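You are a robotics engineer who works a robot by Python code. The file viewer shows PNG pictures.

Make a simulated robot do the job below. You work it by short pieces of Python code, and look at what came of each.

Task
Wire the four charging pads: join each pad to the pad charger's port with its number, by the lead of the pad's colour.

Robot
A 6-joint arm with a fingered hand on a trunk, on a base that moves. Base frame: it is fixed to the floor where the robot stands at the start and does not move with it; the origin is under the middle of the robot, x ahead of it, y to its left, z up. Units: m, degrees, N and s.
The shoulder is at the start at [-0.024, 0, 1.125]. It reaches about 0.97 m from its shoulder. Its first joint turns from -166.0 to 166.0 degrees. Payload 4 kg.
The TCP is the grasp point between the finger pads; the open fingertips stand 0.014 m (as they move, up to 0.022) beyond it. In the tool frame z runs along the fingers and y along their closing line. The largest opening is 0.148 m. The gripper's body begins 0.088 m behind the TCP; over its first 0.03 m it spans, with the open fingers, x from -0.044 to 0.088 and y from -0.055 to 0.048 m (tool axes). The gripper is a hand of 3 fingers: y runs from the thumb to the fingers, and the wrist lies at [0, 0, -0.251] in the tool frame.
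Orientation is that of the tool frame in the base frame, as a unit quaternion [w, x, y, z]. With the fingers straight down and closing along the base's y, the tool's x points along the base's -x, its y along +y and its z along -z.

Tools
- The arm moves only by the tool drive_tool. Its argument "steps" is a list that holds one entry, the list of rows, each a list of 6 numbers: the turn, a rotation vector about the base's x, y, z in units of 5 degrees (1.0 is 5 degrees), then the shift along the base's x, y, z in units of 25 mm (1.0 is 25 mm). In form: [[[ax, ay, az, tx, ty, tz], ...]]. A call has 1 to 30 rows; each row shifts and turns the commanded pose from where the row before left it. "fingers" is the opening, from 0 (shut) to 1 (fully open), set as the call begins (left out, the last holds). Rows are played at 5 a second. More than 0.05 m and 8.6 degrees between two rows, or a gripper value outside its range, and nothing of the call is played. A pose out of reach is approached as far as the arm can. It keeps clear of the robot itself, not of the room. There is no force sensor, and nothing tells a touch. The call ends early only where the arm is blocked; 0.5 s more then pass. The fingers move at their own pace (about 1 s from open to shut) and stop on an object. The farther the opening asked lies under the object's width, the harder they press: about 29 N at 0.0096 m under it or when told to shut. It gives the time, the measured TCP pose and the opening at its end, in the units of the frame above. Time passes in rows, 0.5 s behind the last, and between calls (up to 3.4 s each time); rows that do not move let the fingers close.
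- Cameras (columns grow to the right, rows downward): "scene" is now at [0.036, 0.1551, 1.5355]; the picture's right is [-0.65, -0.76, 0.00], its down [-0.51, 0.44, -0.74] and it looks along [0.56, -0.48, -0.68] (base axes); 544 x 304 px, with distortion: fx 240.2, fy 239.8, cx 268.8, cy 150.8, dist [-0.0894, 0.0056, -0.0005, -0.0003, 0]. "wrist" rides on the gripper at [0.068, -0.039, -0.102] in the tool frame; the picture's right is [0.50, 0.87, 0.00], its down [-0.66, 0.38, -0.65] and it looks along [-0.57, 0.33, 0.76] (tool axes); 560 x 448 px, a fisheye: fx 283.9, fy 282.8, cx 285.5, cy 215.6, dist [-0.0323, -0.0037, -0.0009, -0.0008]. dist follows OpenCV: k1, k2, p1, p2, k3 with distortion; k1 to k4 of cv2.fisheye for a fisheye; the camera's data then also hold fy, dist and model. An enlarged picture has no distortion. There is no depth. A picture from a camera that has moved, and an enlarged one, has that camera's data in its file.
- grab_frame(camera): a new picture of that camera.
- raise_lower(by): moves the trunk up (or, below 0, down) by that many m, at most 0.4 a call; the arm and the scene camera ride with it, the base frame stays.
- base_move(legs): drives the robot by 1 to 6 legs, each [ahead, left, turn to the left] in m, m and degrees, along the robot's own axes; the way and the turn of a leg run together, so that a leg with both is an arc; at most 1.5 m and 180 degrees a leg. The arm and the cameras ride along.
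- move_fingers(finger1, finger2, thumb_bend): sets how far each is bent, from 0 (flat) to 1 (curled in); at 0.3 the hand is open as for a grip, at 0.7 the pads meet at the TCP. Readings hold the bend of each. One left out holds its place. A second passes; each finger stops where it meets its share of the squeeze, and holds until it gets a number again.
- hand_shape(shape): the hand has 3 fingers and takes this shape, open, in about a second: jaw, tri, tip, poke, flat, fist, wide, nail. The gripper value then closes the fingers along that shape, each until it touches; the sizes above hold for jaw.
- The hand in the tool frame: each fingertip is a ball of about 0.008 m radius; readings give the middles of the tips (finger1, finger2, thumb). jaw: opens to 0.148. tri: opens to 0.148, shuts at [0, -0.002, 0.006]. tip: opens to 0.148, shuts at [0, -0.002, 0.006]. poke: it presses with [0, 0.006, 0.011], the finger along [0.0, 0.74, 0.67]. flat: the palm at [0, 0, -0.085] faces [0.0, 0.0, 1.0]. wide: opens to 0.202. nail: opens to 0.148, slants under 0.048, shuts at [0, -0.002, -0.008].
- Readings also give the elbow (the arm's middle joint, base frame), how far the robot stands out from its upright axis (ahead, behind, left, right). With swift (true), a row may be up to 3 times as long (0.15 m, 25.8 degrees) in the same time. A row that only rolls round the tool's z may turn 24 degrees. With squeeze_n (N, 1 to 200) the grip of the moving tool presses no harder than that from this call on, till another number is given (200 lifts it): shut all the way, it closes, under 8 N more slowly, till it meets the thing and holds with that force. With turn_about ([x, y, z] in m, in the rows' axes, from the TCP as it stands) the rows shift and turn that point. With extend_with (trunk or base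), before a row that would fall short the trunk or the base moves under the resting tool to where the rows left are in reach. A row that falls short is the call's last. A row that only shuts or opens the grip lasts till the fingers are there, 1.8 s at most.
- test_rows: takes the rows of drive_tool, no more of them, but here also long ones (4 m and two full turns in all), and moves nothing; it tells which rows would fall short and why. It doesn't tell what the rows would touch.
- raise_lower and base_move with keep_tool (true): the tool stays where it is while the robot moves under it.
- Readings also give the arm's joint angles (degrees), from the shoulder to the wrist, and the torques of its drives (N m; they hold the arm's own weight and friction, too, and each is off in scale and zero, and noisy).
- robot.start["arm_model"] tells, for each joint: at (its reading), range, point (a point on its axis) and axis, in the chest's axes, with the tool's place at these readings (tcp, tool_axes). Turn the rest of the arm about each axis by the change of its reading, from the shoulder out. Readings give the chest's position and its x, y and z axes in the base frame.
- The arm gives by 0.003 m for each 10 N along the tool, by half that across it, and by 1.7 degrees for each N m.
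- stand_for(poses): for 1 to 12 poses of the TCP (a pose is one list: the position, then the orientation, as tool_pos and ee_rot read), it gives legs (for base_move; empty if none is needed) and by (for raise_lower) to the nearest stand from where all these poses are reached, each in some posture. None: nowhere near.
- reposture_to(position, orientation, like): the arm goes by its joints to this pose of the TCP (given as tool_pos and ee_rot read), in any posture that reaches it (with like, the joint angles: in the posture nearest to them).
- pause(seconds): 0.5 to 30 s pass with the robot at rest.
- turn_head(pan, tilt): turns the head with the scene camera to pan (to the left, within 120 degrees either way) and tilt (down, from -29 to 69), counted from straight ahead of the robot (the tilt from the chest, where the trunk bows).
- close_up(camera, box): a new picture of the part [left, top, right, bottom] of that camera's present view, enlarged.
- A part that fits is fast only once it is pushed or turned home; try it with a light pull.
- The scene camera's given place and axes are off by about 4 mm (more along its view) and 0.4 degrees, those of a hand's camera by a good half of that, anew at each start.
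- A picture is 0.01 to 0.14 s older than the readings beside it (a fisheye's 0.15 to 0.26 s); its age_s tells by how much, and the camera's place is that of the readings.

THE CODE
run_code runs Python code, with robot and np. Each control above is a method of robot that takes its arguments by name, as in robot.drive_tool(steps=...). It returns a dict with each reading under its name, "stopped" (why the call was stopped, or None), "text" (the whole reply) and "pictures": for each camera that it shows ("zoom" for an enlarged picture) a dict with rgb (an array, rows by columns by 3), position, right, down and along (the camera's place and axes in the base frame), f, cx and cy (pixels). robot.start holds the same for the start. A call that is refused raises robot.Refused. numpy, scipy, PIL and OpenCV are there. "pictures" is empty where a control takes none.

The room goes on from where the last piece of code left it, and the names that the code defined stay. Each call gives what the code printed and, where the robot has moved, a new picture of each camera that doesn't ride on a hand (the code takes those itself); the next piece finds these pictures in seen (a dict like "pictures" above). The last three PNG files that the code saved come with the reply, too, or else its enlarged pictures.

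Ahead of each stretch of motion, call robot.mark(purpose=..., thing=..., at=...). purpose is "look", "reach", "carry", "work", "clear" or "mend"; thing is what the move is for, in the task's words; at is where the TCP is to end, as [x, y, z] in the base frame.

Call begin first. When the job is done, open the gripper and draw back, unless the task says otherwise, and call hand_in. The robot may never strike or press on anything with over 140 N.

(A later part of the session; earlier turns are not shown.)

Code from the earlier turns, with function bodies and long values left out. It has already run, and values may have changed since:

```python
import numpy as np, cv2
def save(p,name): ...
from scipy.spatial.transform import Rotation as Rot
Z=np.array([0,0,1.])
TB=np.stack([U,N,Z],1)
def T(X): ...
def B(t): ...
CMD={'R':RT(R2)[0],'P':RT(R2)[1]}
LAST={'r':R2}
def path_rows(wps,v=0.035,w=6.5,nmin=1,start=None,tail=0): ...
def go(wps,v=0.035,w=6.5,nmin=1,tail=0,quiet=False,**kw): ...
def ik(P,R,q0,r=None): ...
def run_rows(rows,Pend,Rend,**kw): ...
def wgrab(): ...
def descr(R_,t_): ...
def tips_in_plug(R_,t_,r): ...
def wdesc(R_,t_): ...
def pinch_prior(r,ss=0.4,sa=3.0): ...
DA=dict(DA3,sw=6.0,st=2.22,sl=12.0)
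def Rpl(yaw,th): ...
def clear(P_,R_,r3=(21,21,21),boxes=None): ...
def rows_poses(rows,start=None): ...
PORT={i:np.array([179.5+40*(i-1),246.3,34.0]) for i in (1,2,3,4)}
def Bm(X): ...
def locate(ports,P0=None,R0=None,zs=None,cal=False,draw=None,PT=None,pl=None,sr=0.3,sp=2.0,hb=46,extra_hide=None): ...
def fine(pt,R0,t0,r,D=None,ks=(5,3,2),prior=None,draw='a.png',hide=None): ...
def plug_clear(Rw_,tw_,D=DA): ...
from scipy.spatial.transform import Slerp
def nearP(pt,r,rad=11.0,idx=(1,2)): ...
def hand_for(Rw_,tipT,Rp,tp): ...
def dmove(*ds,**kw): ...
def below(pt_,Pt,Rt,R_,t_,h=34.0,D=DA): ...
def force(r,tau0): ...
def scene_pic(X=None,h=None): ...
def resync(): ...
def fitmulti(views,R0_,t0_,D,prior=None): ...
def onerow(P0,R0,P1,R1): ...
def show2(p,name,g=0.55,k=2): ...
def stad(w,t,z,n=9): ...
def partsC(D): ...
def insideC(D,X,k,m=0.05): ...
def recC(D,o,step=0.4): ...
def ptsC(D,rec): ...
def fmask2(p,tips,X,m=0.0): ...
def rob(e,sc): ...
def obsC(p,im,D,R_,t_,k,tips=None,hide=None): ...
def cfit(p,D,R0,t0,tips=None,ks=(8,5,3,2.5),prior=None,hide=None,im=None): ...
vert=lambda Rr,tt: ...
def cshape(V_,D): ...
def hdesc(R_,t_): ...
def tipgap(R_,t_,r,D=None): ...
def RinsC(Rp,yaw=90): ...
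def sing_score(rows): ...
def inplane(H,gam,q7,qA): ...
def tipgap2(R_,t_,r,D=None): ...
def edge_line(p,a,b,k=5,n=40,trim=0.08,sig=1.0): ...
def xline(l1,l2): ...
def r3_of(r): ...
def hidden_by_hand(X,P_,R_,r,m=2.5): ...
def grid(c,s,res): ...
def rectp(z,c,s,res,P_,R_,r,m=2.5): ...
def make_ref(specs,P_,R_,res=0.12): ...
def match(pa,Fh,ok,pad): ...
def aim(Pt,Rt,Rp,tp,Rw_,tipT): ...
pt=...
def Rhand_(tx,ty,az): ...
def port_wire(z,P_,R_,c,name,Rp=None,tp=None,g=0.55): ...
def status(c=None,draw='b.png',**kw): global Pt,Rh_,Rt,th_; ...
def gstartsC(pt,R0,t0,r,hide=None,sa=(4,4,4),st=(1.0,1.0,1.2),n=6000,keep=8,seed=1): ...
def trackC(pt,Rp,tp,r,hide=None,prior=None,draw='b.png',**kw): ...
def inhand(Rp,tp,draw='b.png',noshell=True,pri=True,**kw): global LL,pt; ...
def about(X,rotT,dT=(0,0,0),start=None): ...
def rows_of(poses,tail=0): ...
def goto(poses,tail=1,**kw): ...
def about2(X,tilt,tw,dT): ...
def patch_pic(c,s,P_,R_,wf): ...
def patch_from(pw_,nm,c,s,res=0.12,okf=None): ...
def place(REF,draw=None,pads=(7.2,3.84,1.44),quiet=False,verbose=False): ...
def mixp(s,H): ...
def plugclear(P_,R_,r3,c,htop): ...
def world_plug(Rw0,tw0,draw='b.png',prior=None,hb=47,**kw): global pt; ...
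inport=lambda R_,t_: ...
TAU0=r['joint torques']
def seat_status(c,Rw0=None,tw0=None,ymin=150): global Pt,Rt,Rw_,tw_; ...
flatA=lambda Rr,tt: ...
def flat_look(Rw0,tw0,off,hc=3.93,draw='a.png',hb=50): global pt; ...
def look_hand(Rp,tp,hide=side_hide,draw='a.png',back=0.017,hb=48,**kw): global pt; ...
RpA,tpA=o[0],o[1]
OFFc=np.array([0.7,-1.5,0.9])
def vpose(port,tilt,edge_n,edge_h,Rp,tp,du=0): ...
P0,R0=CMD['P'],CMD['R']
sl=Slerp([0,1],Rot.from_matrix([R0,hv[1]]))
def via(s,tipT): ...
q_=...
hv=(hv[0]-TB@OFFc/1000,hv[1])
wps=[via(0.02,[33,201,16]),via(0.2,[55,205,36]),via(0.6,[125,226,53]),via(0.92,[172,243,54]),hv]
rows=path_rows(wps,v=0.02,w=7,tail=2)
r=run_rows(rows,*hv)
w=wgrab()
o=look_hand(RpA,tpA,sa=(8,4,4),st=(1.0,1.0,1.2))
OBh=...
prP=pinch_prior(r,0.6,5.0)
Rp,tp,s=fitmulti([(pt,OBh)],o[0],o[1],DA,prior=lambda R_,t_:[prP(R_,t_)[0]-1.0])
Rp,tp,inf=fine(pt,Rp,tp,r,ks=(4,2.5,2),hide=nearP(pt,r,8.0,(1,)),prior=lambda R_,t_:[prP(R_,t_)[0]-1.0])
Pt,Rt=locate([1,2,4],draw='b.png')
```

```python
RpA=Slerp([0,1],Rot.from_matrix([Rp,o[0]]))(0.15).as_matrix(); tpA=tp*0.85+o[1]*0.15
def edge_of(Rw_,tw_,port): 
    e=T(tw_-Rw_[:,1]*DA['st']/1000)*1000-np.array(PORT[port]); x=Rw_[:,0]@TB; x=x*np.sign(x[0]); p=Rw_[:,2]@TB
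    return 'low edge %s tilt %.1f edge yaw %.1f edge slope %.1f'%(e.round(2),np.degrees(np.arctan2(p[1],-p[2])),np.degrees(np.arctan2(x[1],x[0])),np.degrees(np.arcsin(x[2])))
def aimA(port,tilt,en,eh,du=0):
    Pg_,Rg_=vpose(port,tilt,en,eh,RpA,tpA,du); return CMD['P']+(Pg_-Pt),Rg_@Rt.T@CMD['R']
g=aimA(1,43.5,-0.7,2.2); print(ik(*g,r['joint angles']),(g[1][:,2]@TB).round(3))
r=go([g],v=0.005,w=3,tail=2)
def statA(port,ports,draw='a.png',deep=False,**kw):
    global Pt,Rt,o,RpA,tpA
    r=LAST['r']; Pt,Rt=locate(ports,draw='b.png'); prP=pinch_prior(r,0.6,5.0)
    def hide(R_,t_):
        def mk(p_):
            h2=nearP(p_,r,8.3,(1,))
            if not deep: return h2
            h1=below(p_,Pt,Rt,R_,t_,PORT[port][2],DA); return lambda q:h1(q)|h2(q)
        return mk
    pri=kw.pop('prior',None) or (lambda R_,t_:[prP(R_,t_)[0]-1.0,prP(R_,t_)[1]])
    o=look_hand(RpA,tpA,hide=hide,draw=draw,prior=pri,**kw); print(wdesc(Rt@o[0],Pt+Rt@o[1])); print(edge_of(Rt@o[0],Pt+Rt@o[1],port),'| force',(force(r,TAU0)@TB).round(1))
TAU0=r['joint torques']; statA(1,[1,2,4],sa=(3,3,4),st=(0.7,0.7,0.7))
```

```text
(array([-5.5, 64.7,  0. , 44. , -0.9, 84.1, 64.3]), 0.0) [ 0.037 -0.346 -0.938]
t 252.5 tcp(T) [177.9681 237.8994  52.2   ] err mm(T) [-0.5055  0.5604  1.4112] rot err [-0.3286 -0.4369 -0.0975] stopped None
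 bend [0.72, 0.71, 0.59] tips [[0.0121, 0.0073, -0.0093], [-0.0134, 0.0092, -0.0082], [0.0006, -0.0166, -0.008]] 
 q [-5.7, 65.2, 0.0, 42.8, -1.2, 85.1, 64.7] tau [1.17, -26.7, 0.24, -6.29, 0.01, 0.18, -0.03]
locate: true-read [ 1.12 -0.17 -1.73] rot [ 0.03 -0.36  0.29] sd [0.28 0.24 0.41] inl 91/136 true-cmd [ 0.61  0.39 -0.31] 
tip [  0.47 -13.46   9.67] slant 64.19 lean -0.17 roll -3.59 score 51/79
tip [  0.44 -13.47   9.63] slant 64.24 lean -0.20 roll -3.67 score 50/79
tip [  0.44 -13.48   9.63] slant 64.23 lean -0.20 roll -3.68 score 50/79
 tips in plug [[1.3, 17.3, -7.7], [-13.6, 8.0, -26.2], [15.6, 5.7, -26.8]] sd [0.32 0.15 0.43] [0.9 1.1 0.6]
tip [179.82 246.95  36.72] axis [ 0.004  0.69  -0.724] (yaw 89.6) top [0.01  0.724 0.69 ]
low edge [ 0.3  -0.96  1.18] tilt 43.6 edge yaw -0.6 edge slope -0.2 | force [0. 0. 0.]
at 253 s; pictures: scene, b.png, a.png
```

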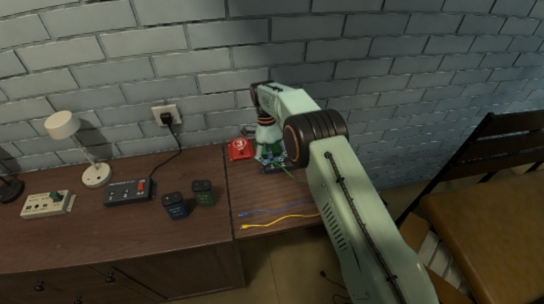

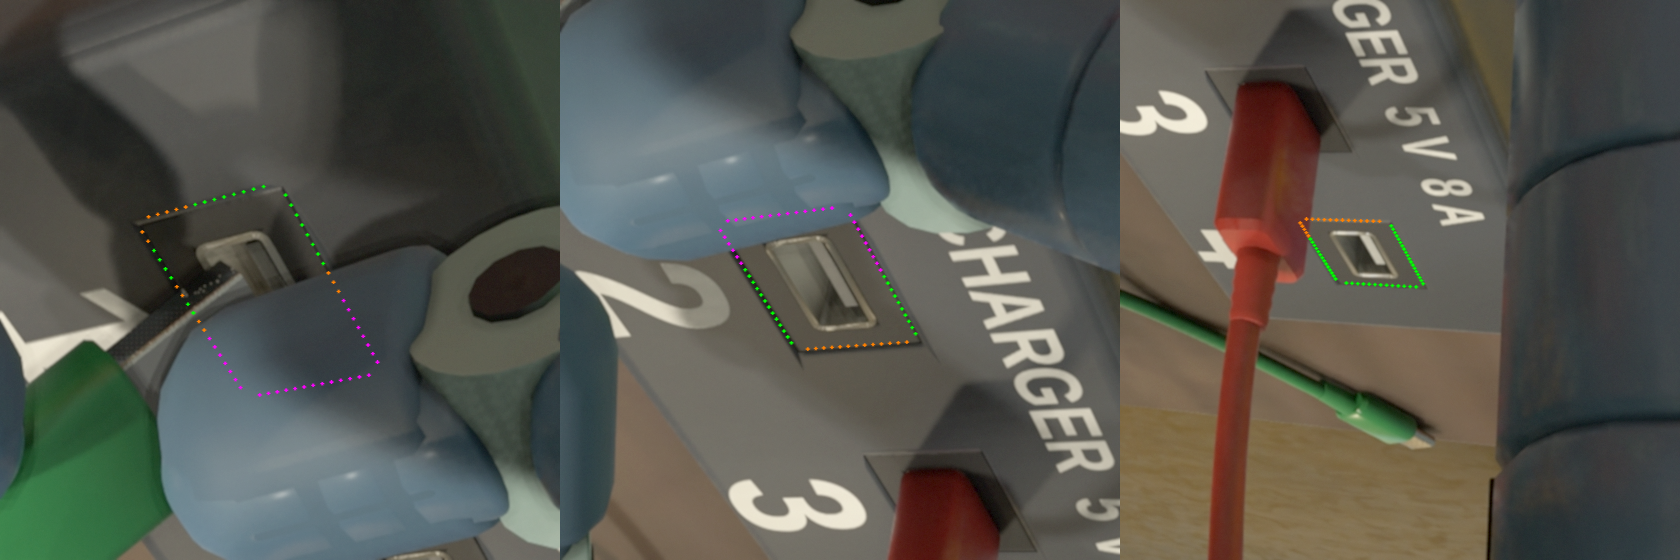

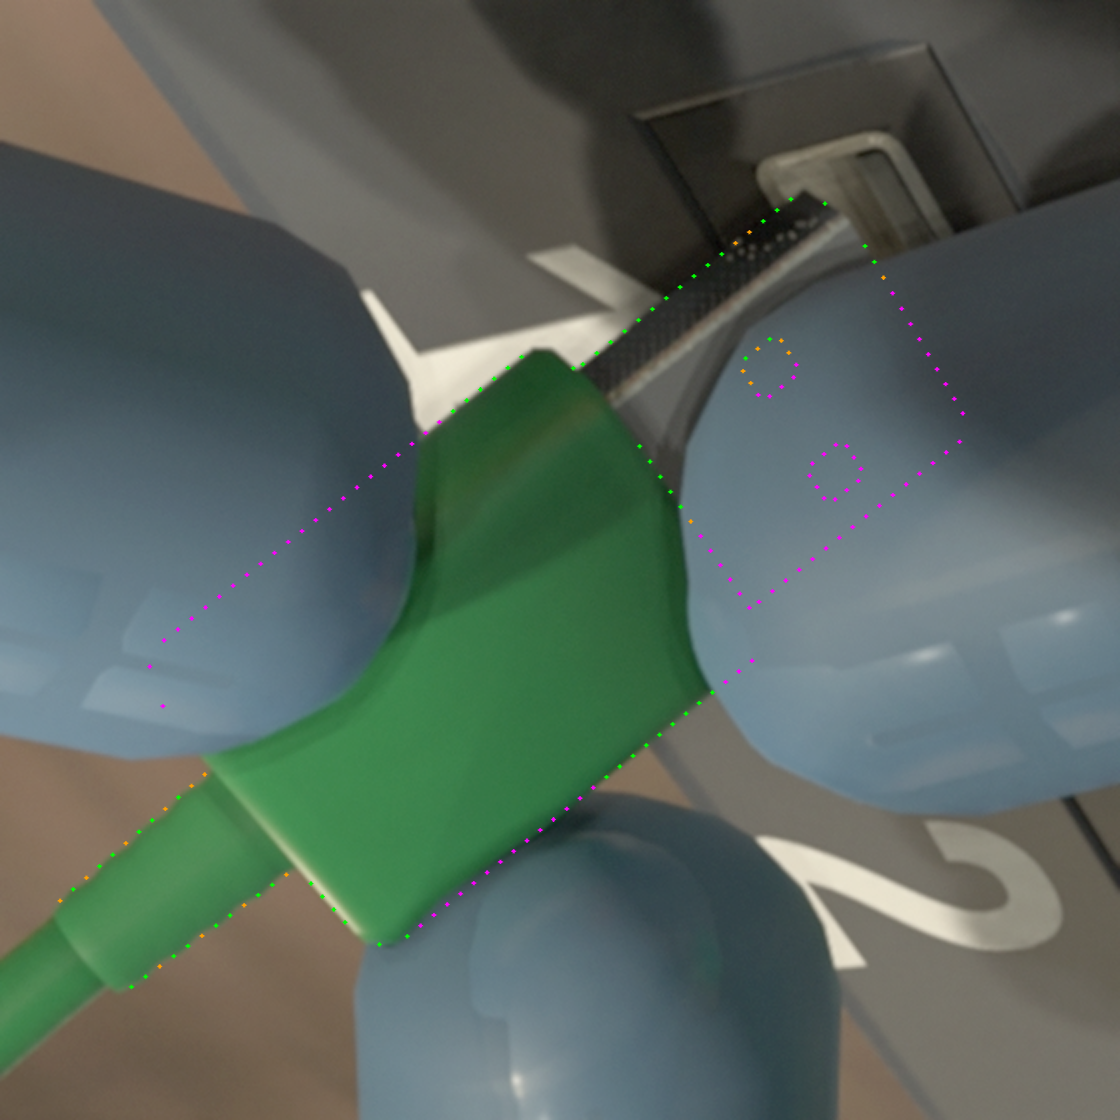

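```python
RpA,tpA=o[0],o[1]
robot.mark(purpose='work',thing="green lead's wide plug into port 1",at=[float(x) for x in CMD['P']+TB@np.array([0,0.018,-0.003])])
r=dmove([-0.1,0.3,-1.3],[0,0.1,-1.6],[0,0.1,-1.6],tail=2); statA(1,[1,2,4],deep=True,sa=(3,3,4),st=(0.7,0.7,0.7))
```

```text
t 253.6 tcp(T) [179.1821 238.3752  46.9   ] err mm(T) [0.8084 0.5361 0.6112] rot err [-0.3286 -0.4369 -0.0975] stopped None
 bend [0.72, 0.71, 0.59] tips [[0.0121, 0.0073, -0.0093], [-0.0134, 0.0092, -0.0082], [0.0006, -0.0166, -0.008]] 
 q [-5.7, 65.6, 0.0, 42.6, -1.2, 84.8, 64.7] tau [1.01, -26.99, 0.28, -5.99, -0.02, 0.1, -0.09]
locate: true-read [ 0.01 -0.7  -1.13] rot [-0.01 -0.39  0.31] sd [0.29 0.25 0.38] inl 103/144 true-cmd [ 0.81 -0.16 -0.52] 
tip [  1.15 -14.5    7.65] slant 70.73 lean 0.41 roll -1.24 score 46/69
tip [  1.17 -14.54   7.68] slant 70.07 lean 0.81 roll -1.77 score 43/61
tip [  1.26 -14.48   7.82] slant 70.01 lean 0.86 roll -1.26 score 42/61
 tips in plug [[1.2, 15.9, -5.9], [-13.5, 8.2, -25.4], [15.8, 7.1, -26.3]] sd [0.56 0.28 0.84] [1.3 1.8 0.6]
tip [180.49 248.59  33.56] axis [ 0.008  0.768 -0.641] (yaw 89.4) top [-0.032  0.641  0.767]
low edge [ 1.07  0.87 -2.15] tilt 50.1 edge yaw 0.8 edge slope 1.7 | force [0.  0.1 0.6]
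at 254 s; pictures: scene, b.png, a.png
```

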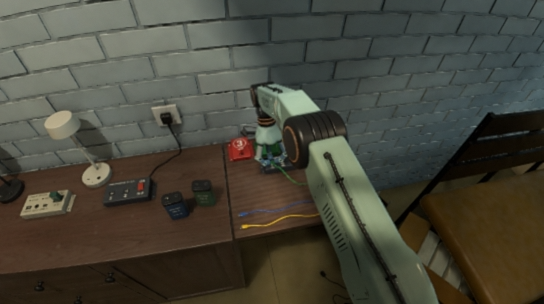

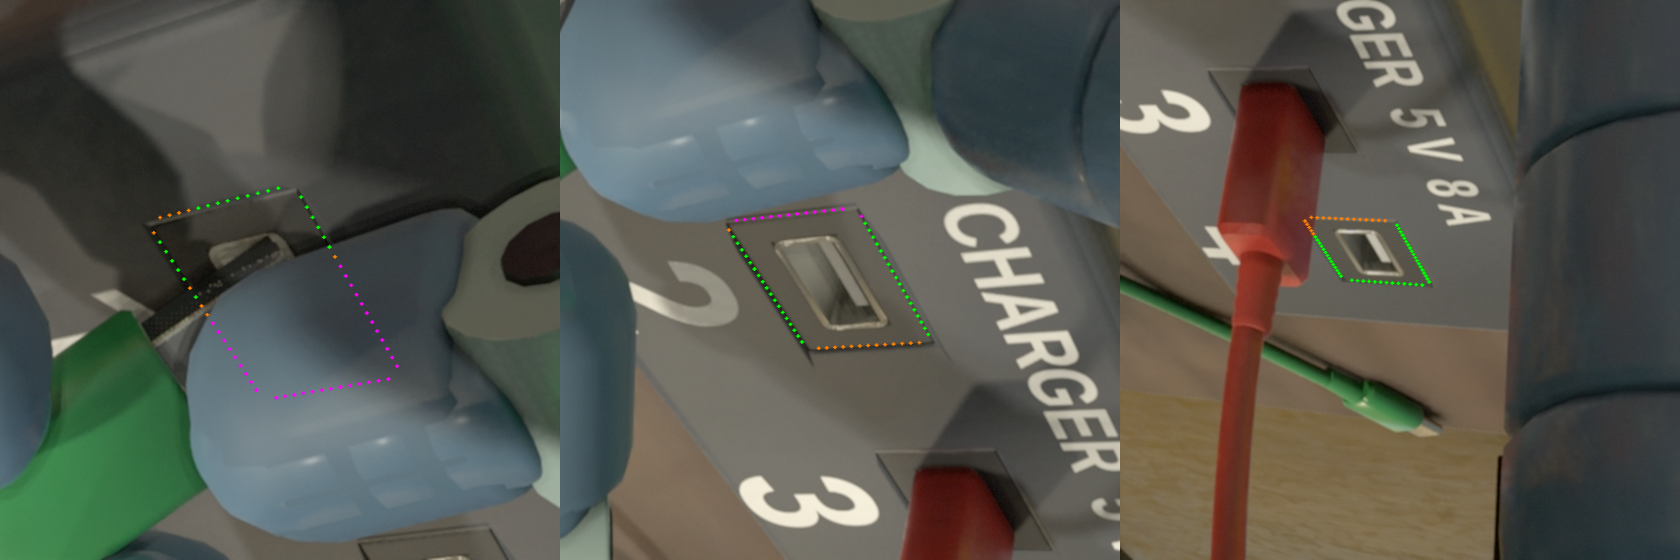

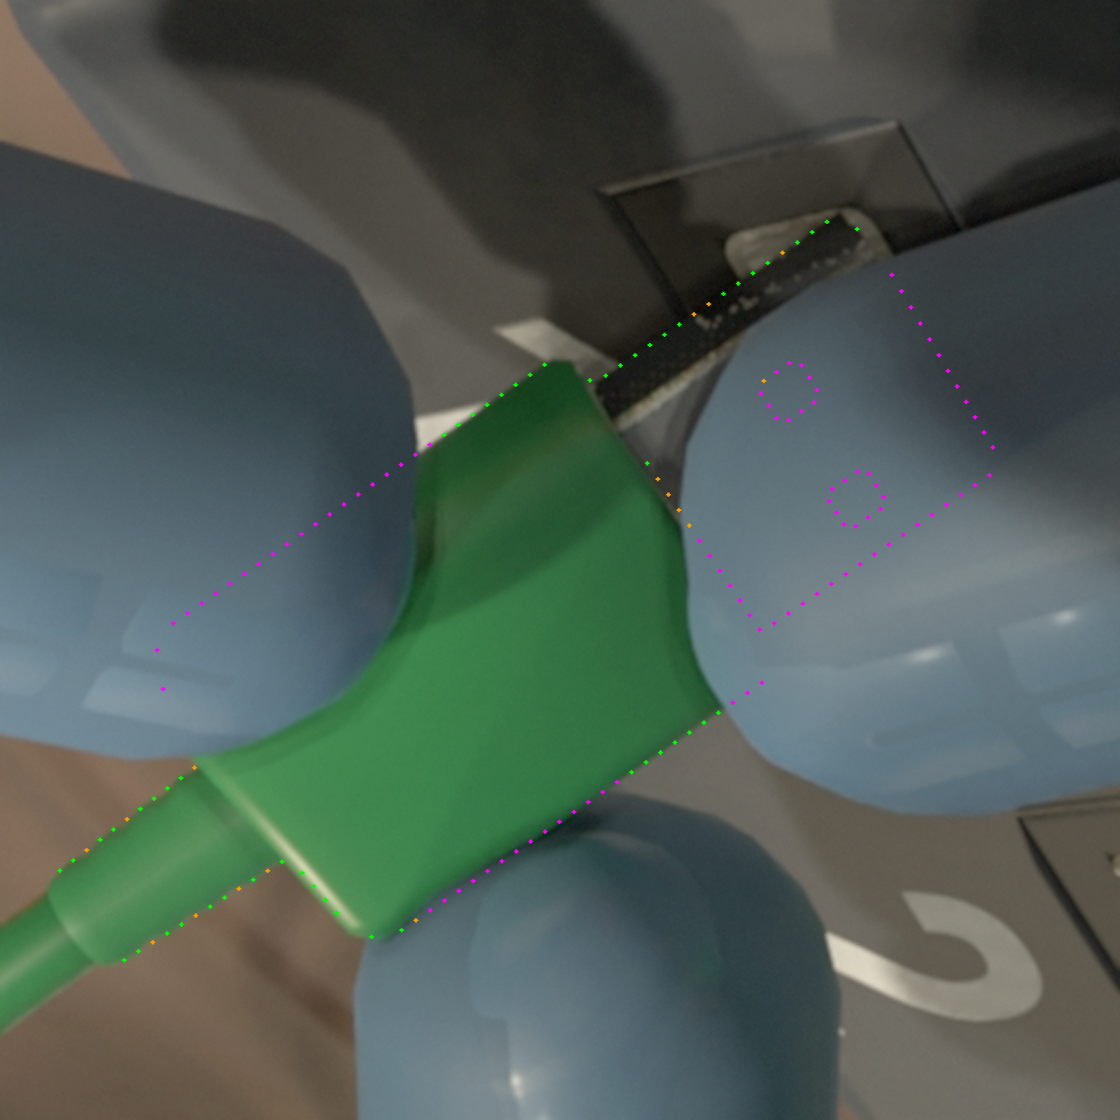

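```python
RpA,tpA=o[0],o[1]
pts=np.array([[0,0,0],[0,1.6,-0.6],[0,4.0,0.4],[0,6.6,1.4],[0,9.2,2.0],[0,11.5,2.2]])
r=dmove(*np.diff(pts,axis=0),tail=2)
# predicted pose: turned about the pinch line
def turned(Rp,tp,r,ang):
    t=np.array(r['fingertips']); mid=(t[1]+t[2])/2; Q=Rot.from_rotvec(Rp[:,0]*np.radians(ang)).as_matrix(); return Q@Rp,mid+Q@(tp-mid)
RpA,tpA=turned(RpA,tpA,r,26); print(descr(RpA,tpA))
statA(1,[1,2,4],deep=True,sa=(8,3,4),st=(0.8,1.2,1.0))
```

```text
t 255.1 tcp(T) [179.7857 251.108   48.3   ] err mm(T) [ 1.4121  1.769  -0.1888] rot err [-0.3286 -0.4369 -0.0975] stopped None
 bend [0.72, 0.71, 0.59] tips [[0.0121, 0.0073, -0.0093], [-0.0134, 0.0092, -0.0082], [0.0006, -0.0166, -0.008]] 
 q [-5.6, 69.7, 0.0, 33.7, -1.2, 89.6, 64.5] tau [1.11, -27.02, 0.42, -6.37, -0.01, 0.08, -0.07]
tip [ 0.88 -5.39 15.66] slant 44.74 lean -0.17 roll -1.29
locate: true-read [-2.05  0.02  0.21] rot [-0.06 -0.21  0.22] sd [0.18 0.22 0.28] inl 107/157 true-cmd [-0.63  1.79  0.03] 
tip [ 2.6  -5.37 13.18] slant 49.15 lean 4.41 roll -0.24 score 25/100
tip [ 2.54 -5.38 13.18] slant 49.17 lean 4.34 roll -0.69 score 25/100
tip [ 2.56 -5.4  13.13] slant 49.16 lean 4.35 roll -0.32 score 22/91
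 tips in plug [[1.8, 22.7, -8.2], [-13.8, 8.1, -22.3], [15.4, 7.4, -25.1]] sd [0.23 0.11 0.26] [1.1 1.2 1.2]
tip [180.88 251.6   34.4 ] axis [ 0.096  0.478 -0.873] (yaw 78.7) top [-0.043  0.878  0.476]
low edge [ 1.47  3.35 -0.66] tilt 28.7 edge yaw -0.5 edge slope 6.0 | force [ 0.4  0.2 -0. ]
at 255 s; pictures: scene, b.png, a.png
```

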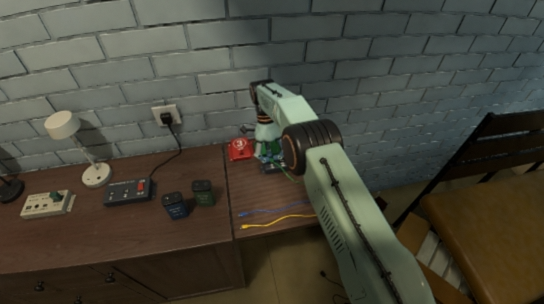

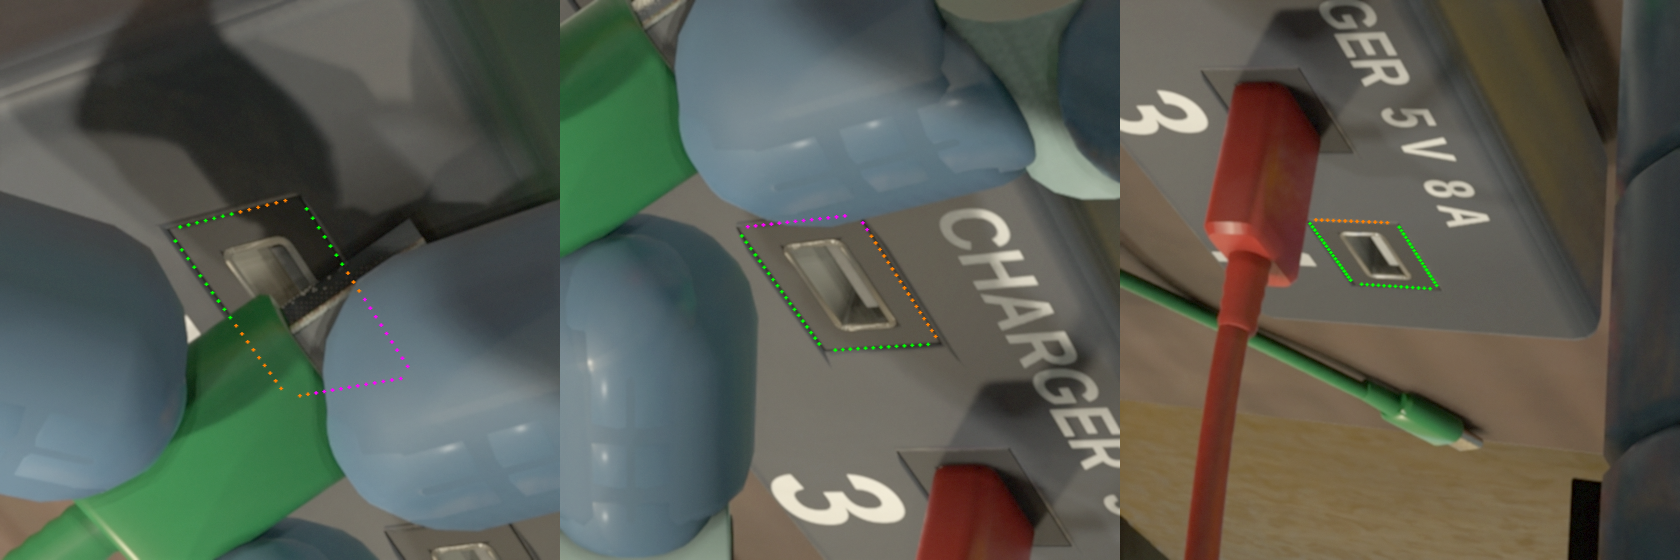

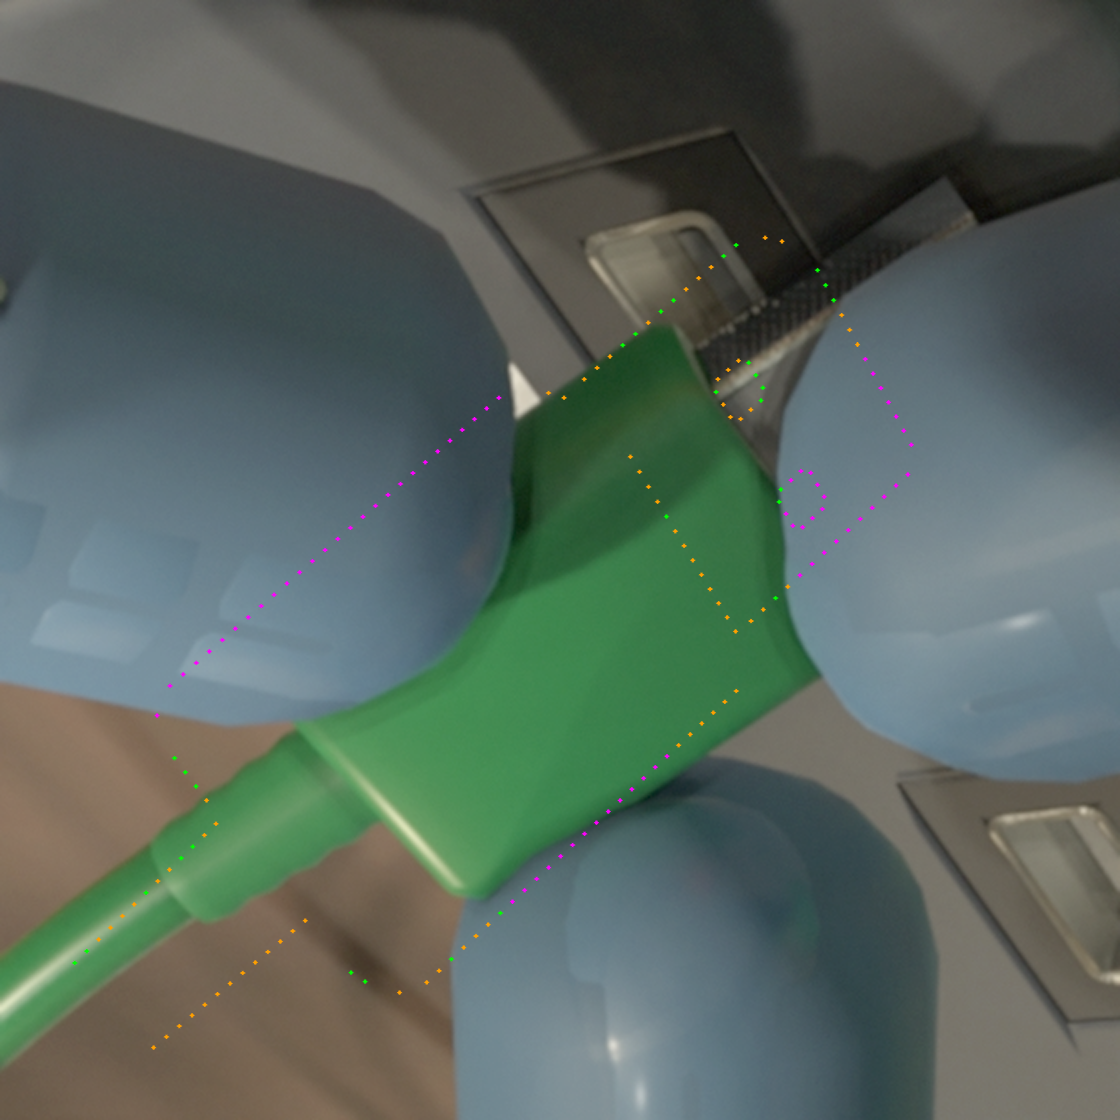

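```python
RpA,tpA=turned(RpA,tpA,r,-29)
statA(1,[1,2,4],sa=(4,3,4),st=(0.8,0.8,0.8))
for sr_ in (0.3,0.05):
    P_,R_=locate([1,2,4],sr=sr_); print(edge_of(R_@o[0],P_+R_@o[1],1))
w=wgrab(); save(w,'c.png')
```

```text
locate: true-read [-2.05  0.03  0.22] rot [-0.07 -0.21  0.22] sd [0.18 0.22 0.28] inl 108/157 true-cmd [-0.64  1.8   0.03] 
tip [  1.05 -14.88   7.25] slant 73.06 lean -0.45 roll 0.88 score 45/62
tip [  1.28 -14.75   7.63] slant 72.48 lean -0.11 roll 1.73 score 45/62
tip [  1.03 -14.89   7.22] slant 73.13 lean -0.49 roll 0.88 score 44/62
 tips in plug [[0.6, 15.6, -5.5], [-13.5, 8.2, -25.5], [15.8, 8.2, -26.0]] sd [0.62 0.39 1.08] [1.2 2.4 1. ]
tip [178.89 262.54  36.53] axis [-0.009  0.792 -0.611] (yaw 90.7) top [-0.066  0.609  0.79 ]
low edge [-0.47 14.89  0.77] tilt 52.4 edge yaw 2.7 edge slope 2.7 | force [ 0.4  0.2 -0. ]
locate: true-read [-2.05  0.03  0.22] rot [-0.07 -0.21  0.22] sd [0.18 0.21 0.28] inl 108/157 true-cmd [-0.64  1.8   0.03] 
low edge [-0.46 14.88  0.77] tilt 52.4 edge yaw 2.7 edge slope 2.7
locate: true-read [-2.54  0.57  0.89] rot [ 0.01 -0.01  0.04] sd [0.12 0.12 0.14] inl 103/157 true-cmd [-1.12  2.34  0.7 ] 
low edge [-0.97 15.44  1.45] tilt 52.4 edge yaw 2.6 edge slope 2.5
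at 255 s; pictures: b.png, a.png, c.png
```

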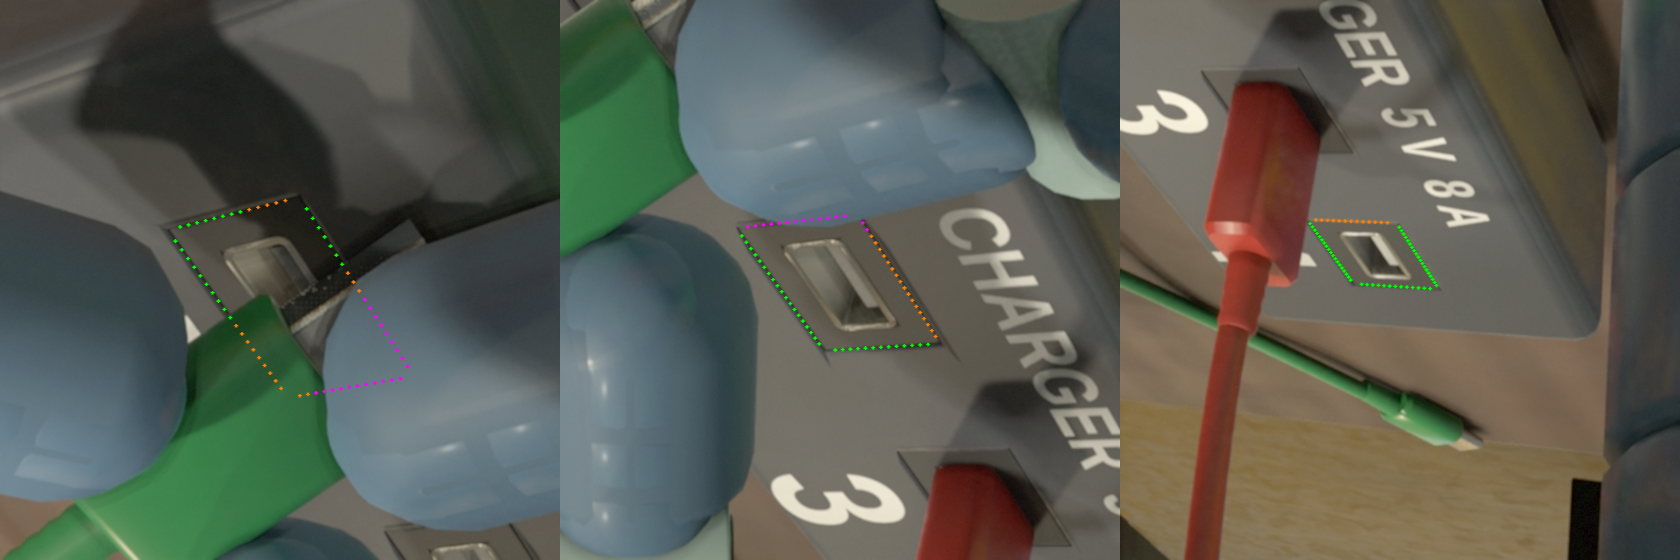

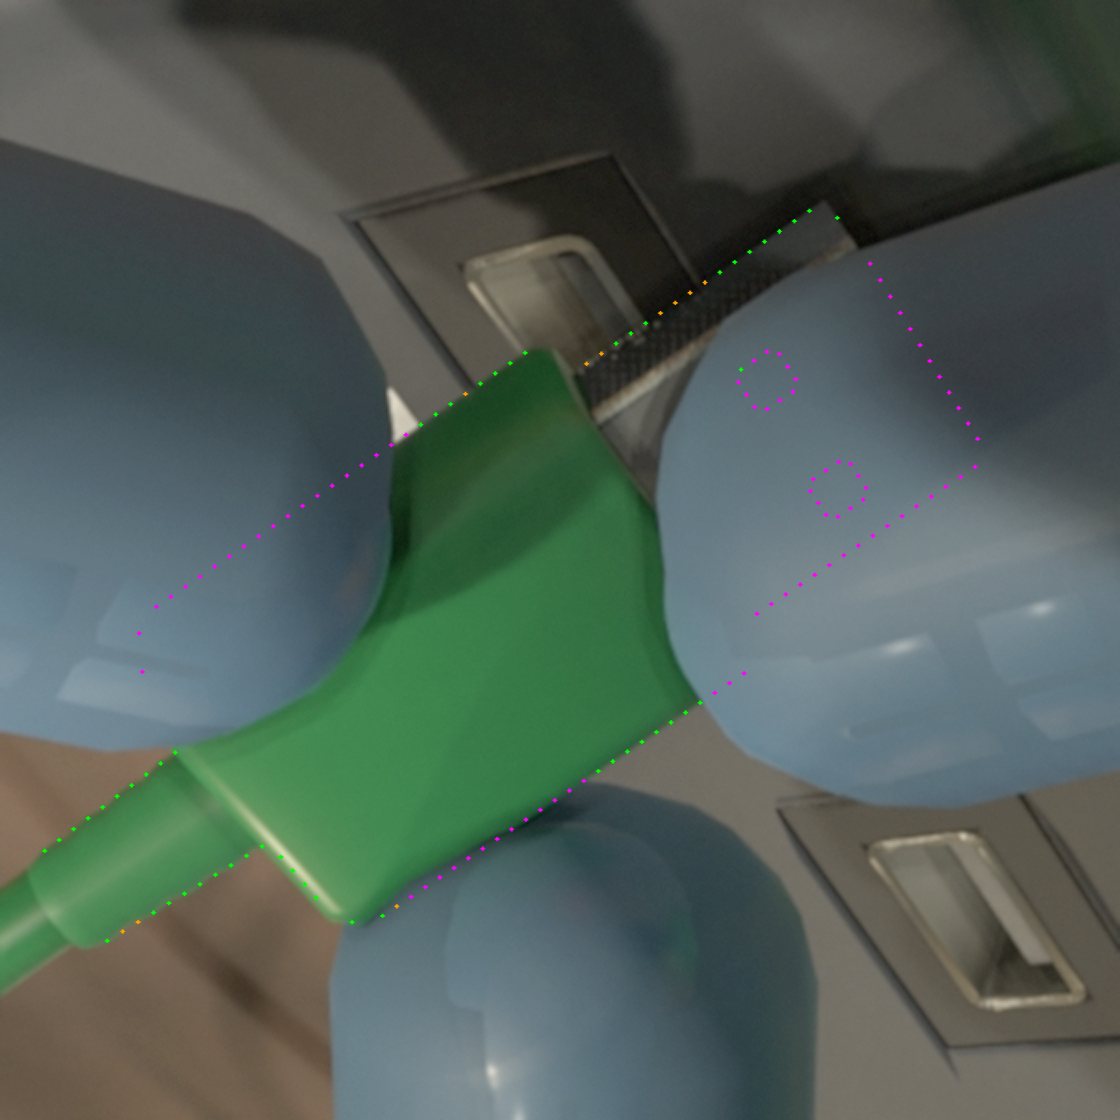

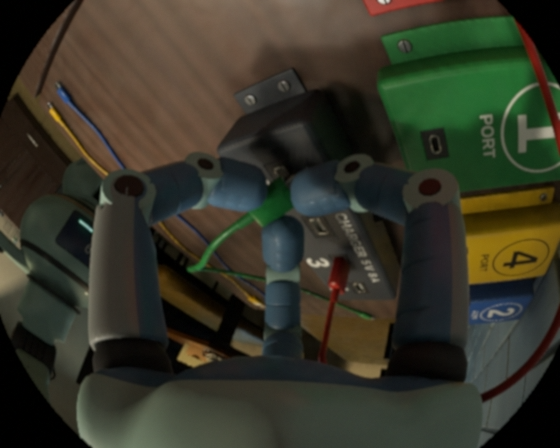

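```python
RpA,tpA=o[0],o[1]
robot.mark(purpose='mend',thing="green lead's wide plug, to right it against the charger's front",at=[float(x) for x in CMD['P']+TB@np.array([0,-0.028,-0.005])])
def rel(*ds): return [(CMD['P']+TB@np.array(d,float)/1000,CMD['R']) for d in ds]
r=go(rel([0,-6,3.5],[0,-44,3.5],[0.3,-49,0],[0.5,-49,-8.3]),v=0.011,tail=2)
statA(1,[1,2,4],sa=(4,3,4),st=(0.8,0.8,0.8))
print('top corner',(T(Pt+Rt@(o[1]+o[0][:,1]*0.00222))*1000).round(1),'finger1',(T(Pt+Rt@np.array(r['fingertips'][0]))*1000).round(1))
```

```text
t 257.4 tcp(T) [179.5438 202.3048  42.4   ] err mm(T) [0.6702 1.9658 2.2112] rot err [-0.0001 -0.3187 -0.2424] stopped None
 bend [0.73, 0.71, 0.59] tips [[0.0103, 0.0059, -0.0099], [-0.0134, 0.0092, -0.0082], [0.0006, -0.0166, -0.008]] 
 q [-5.8, 58.0, 0.0, 60.0, -1.2, 74.8, 65.1] tau [1.44, -23.06, 0.43, -4.72, -0.15, 0.28, -0.04]
locate: true-read [-0.69 -0.43 -0.84] rot [-0.02 -0.01 -0.03] sd [1.11 0.36 1.57] inl 22/29 true-cmd [-0.02  1.53  1.37] 
tip [  1.86 -14.43   8.55] slant 71.60 lean 0.43 roll 3.86 score 47/57
tip [  1.84 -14.44   8.52] slant 71.63 lean 0.41 roll 3.76 score 46/57
tip [  1.82 -14.45   8.48] slant 71.81 lean 0.32 roll 3.83 score 46/57
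 tips in plug [[0.7, 16.8, -8.3], [-13.6, 8.2, -25.5], [15.7, 9.8, -26.4]] sd [0.88 0.51 1.49] [2.  3.7 1.6]
tip [180.88 212.49  28.59] axis [ 0.009  0.781 -0.625] (yaw 89.3) top [-0.109  0.622  0.775]
low edge [  1.63 -35.2   -7.13] tilt 51.3 edge yaw 3.5 edge slope 5.2 | force [-1.6 -1.3  4.4]
top corner [180.6 213.9  30.3] finger1 [178.3 216.4  46.7]
at 257 s; pictures: scene, b.png, a.png
```

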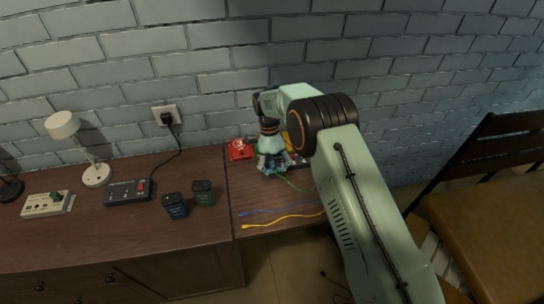

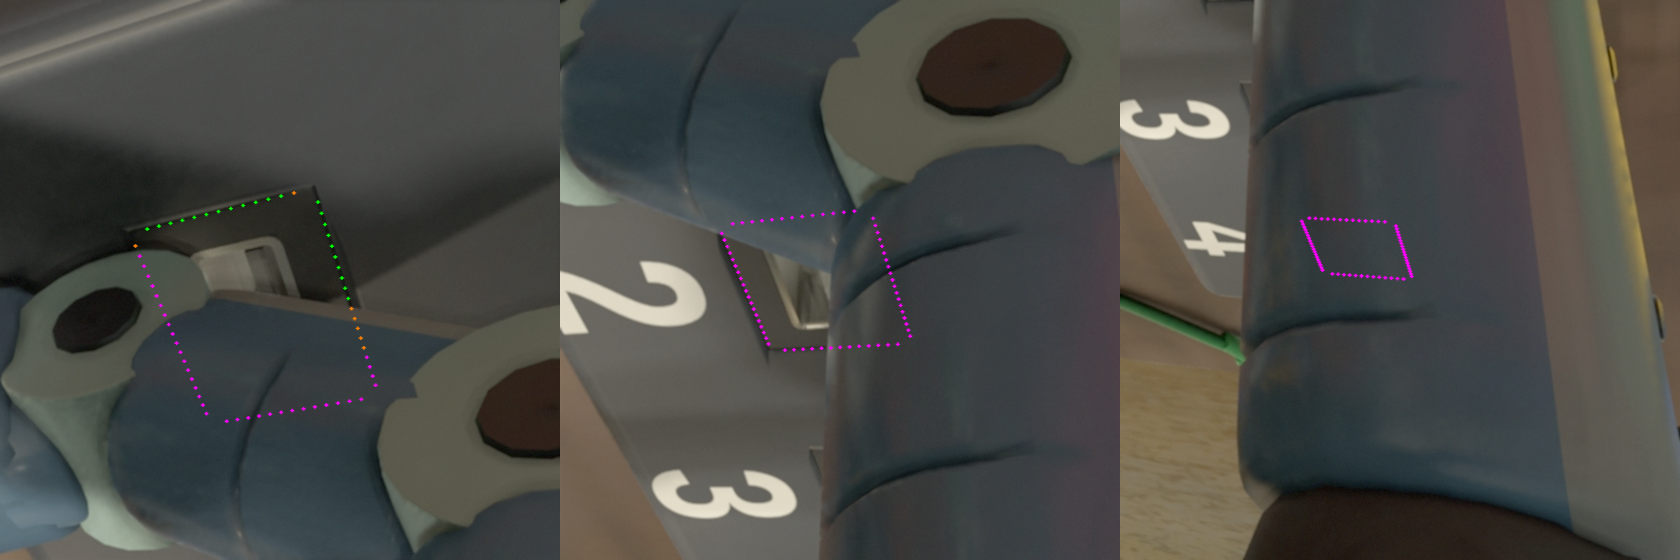

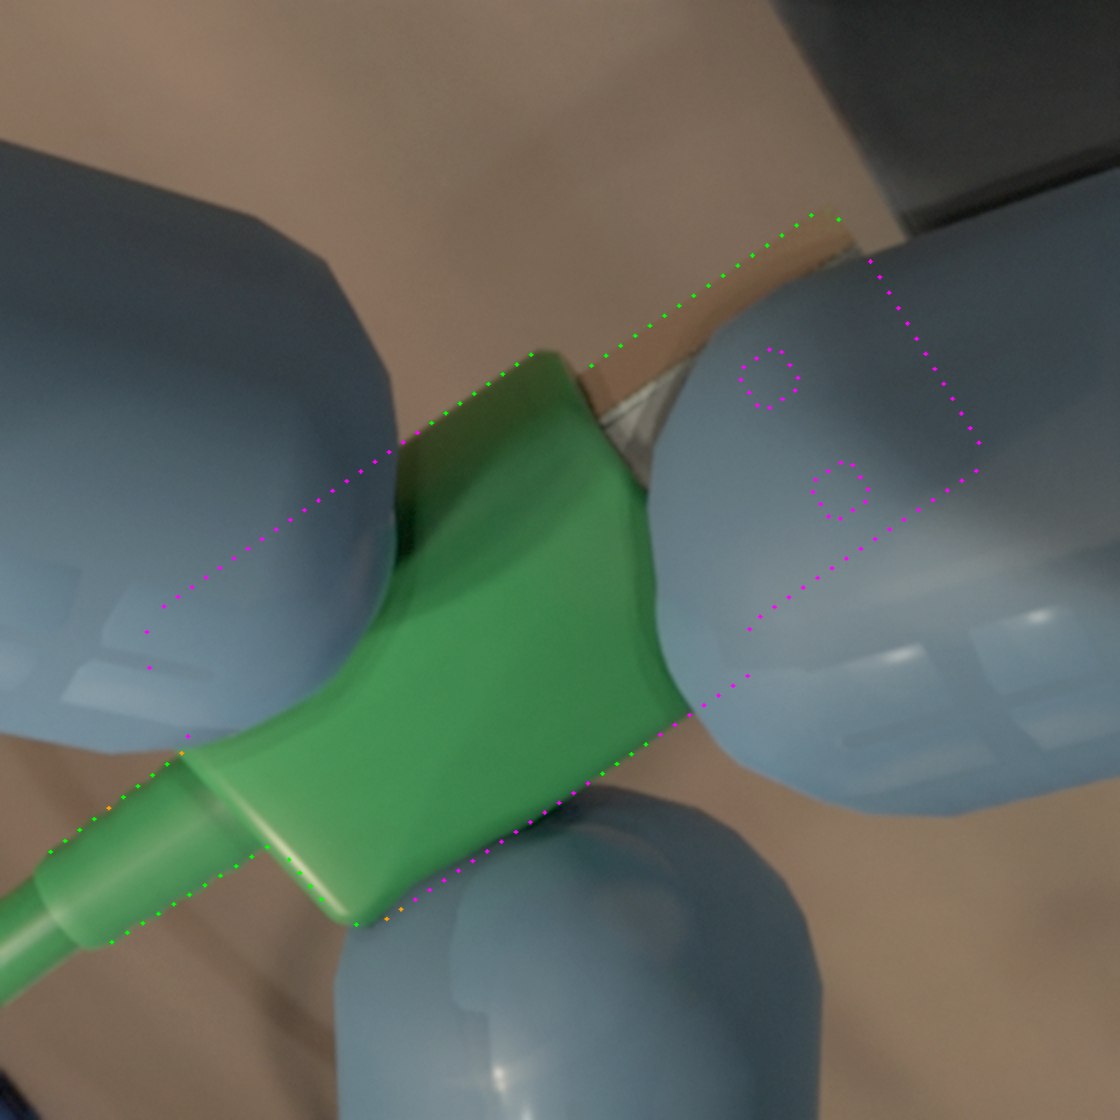

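```python
import inspect
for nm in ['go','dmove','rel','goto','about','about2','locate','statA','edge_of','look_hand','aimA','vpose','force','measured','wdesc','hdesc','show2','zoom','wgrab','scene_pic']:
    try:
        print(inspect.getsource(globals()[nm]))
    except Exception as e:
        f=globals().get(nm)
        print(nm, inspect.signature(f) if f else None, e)
```

```text
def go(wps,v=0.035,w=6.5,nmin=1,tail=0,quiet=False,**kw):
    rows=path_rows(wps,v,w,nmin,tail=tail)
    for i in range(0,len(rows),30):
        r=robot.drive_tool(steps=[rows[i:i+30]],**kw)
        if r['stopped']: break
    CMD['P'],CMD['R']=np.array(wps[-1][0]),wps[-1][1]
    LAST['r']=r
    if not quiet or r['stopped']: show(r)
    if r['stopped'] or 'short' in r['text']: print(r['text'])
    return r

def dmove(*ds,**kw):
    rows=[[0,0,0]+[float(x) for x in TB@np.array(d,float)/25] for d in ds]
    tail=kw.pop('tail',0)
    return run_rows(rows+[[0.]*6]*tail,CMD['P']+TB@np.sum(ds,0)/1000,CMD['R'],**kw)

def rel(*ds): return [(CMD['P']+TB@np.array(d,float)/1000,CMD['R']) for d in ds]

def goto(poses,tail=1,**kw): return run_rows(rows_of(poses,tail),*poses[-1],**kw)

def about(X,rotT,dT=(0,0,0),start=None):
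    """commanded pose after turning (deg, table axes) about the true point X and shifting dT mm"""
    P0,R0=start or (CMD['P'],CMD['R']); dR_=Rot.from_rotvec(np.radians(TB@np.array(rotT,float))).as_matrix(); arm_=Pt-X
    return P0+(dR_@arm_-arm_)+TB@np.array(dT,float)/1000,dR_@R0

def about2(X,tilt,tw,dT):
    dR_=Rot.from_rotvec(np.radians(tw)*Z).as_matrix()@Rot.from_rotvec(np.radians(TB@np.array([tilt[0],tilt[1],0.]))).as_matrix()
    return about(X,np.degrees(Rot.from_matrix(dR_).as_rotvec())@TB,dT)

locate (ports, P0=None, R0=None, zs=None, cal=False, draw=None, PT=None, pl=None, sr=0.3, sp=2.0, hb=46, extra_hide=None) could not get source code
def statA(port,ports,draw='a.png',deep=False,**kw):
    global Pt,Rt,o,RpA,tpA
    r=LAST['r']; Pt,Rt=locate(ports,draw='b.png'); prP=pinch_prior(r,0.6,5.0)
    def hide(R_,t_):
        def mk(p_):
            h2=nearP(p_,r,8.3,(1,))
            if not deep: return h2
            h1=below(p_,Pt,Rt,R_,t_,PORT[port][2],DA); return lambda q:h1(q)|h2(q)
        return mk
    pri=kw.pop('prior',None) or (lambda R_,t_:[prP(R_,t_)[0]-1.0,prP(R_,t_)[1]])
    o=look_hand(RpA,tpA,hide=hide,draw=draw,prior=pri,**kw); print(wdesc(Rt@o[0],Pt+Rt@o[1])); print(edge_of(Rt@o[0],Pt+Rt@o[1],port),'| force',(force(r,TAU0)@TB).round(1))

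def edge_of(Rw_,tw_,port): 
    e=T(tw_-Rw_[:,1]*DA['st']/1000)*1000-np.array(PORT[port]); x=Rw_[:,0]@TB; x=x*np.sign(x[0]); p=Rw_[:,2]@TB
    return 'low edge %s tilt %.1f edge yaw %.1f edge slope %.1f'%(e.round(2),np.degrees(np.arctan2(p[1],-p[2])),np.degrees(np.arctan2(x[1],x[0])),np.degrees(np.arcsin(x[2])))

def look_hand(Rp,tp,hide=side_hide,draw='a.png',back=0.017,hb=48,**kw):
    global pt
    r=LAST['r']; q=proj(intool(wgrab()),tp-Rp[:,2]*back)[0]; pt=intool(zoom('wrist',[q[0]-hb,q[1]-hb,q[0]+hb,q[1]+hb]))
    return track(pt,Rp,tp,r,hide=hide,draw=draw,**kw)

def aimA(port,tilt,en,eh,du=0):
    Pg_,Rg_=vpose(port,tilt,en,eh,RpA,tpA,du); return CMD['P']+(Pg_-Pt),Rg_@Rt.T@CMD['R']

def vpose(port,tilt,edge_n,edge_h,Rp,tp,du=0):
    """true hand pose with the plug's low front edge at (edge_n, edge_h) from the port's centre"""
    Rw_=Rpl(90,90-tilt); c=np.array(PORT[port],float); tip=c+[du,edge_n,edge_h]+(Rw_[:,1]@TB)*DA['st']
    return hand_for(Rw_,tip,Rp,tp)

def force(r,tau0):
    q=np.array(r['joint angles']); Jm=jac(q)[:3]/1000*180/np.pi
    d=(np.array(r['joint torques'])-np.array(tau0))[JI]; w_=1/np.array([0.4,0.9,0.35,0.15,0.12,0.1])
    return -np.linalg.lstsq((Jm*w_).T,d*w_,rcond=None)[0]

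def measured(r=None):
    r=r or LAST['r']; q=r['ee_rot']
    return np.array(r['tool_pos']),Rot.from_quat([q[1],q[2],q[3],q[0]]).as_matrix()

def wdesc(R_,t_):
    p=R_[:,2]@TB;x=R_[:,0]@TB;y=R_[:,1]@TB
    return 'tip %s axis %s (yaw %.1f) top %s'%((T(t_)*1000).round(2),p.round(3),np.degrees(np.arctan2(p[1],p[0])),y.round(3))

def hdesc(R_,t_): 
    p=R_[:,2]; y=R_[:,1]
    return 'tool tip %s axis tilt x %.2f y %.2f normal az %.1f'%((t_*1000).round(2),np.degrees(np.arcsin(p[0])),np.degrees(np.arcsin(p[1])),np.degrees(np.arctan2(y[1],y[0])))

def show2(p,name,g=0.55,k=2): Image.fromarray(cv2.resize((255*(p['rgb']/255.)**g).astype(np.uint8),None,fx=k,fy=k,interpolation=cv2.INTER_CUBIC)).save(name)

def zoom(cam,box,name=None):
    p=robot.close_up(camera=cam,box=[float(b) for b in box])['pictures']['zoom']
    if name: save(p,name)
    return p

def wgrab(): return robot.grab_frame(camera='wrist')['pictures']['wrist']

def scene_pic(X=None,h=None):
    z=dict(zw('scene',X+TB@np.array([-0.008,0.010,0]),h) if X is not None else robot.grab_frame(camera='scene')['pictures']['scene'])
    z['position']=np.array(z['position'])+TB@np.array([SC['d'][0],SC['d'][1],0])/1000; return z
at 257 s; pictures: none, as the robot has not moved
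```

```python
r=LAST['r']
print(r['text'])
print('cmd',(T(CMD['P'])*1000).round(2), 'true',(T(Pt)*1000).round(2))
print(wdesc(Rt@RpA,Pt+Rt@tpA)); print(DA)
print(tips_in_plug(r,RpA,tpA) if 'tips_in_plug' in globals() else None)
w=wgrab(); show2(w,'a.png',0.6,2)
s=scene_pic(B([0.18,0.22,0.04]),30); show2(s,'b.png',0.7,2)
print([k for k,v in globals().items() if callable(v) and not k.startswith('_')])
```

```text
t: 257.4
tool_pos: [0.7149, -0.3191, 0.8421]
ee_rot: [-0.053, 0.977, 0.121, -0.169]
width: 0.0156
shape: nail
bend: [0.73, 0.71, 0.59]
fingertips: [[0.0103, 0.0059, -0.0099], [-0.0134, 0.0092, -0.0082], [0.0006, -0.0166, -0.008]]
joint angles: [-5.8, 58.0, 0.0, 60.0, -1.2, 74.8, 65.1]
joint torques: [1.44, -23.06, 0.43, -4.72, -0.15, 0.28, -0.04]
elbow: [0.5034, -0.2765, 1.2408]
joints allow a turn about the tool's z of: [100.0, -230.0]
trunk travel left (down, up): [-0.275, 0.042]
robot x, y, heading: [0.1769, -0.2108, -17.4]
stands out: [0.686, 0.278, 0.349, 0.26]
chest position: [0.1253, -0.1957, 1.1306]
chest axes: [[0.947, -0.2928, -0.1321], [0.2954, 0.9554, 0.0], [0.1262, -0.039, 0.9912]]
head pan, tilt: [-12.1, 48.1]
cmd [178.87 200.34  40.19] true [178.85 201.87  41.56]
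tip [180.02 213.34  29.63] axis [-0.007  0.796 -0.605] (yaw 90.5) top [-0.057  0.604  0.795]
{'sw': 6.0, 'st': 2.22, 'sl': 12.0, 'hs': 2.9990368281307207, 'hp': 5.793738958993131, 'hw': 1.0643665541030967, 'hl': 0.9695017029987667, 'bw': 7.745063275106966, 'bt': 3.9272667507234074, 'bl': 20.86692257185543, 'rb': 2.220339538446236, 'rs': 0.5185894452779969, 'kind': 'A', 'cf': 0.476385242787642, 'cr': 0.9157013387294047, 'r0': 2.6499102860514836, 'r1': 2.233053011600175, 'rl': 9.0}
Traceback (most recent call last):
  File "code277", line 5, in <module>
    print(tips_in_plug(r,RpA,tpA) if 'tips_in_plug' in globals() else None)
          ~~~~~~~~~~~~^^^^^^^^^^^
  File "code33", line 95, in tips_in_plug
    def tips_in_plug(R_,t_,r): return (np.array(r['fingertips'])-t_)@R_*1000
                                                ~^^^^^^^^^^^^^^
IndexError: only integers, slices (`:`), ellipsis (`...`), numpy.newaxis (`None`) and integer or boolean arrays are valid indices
at 257 s; pictures: none, as the robot has not moved
```

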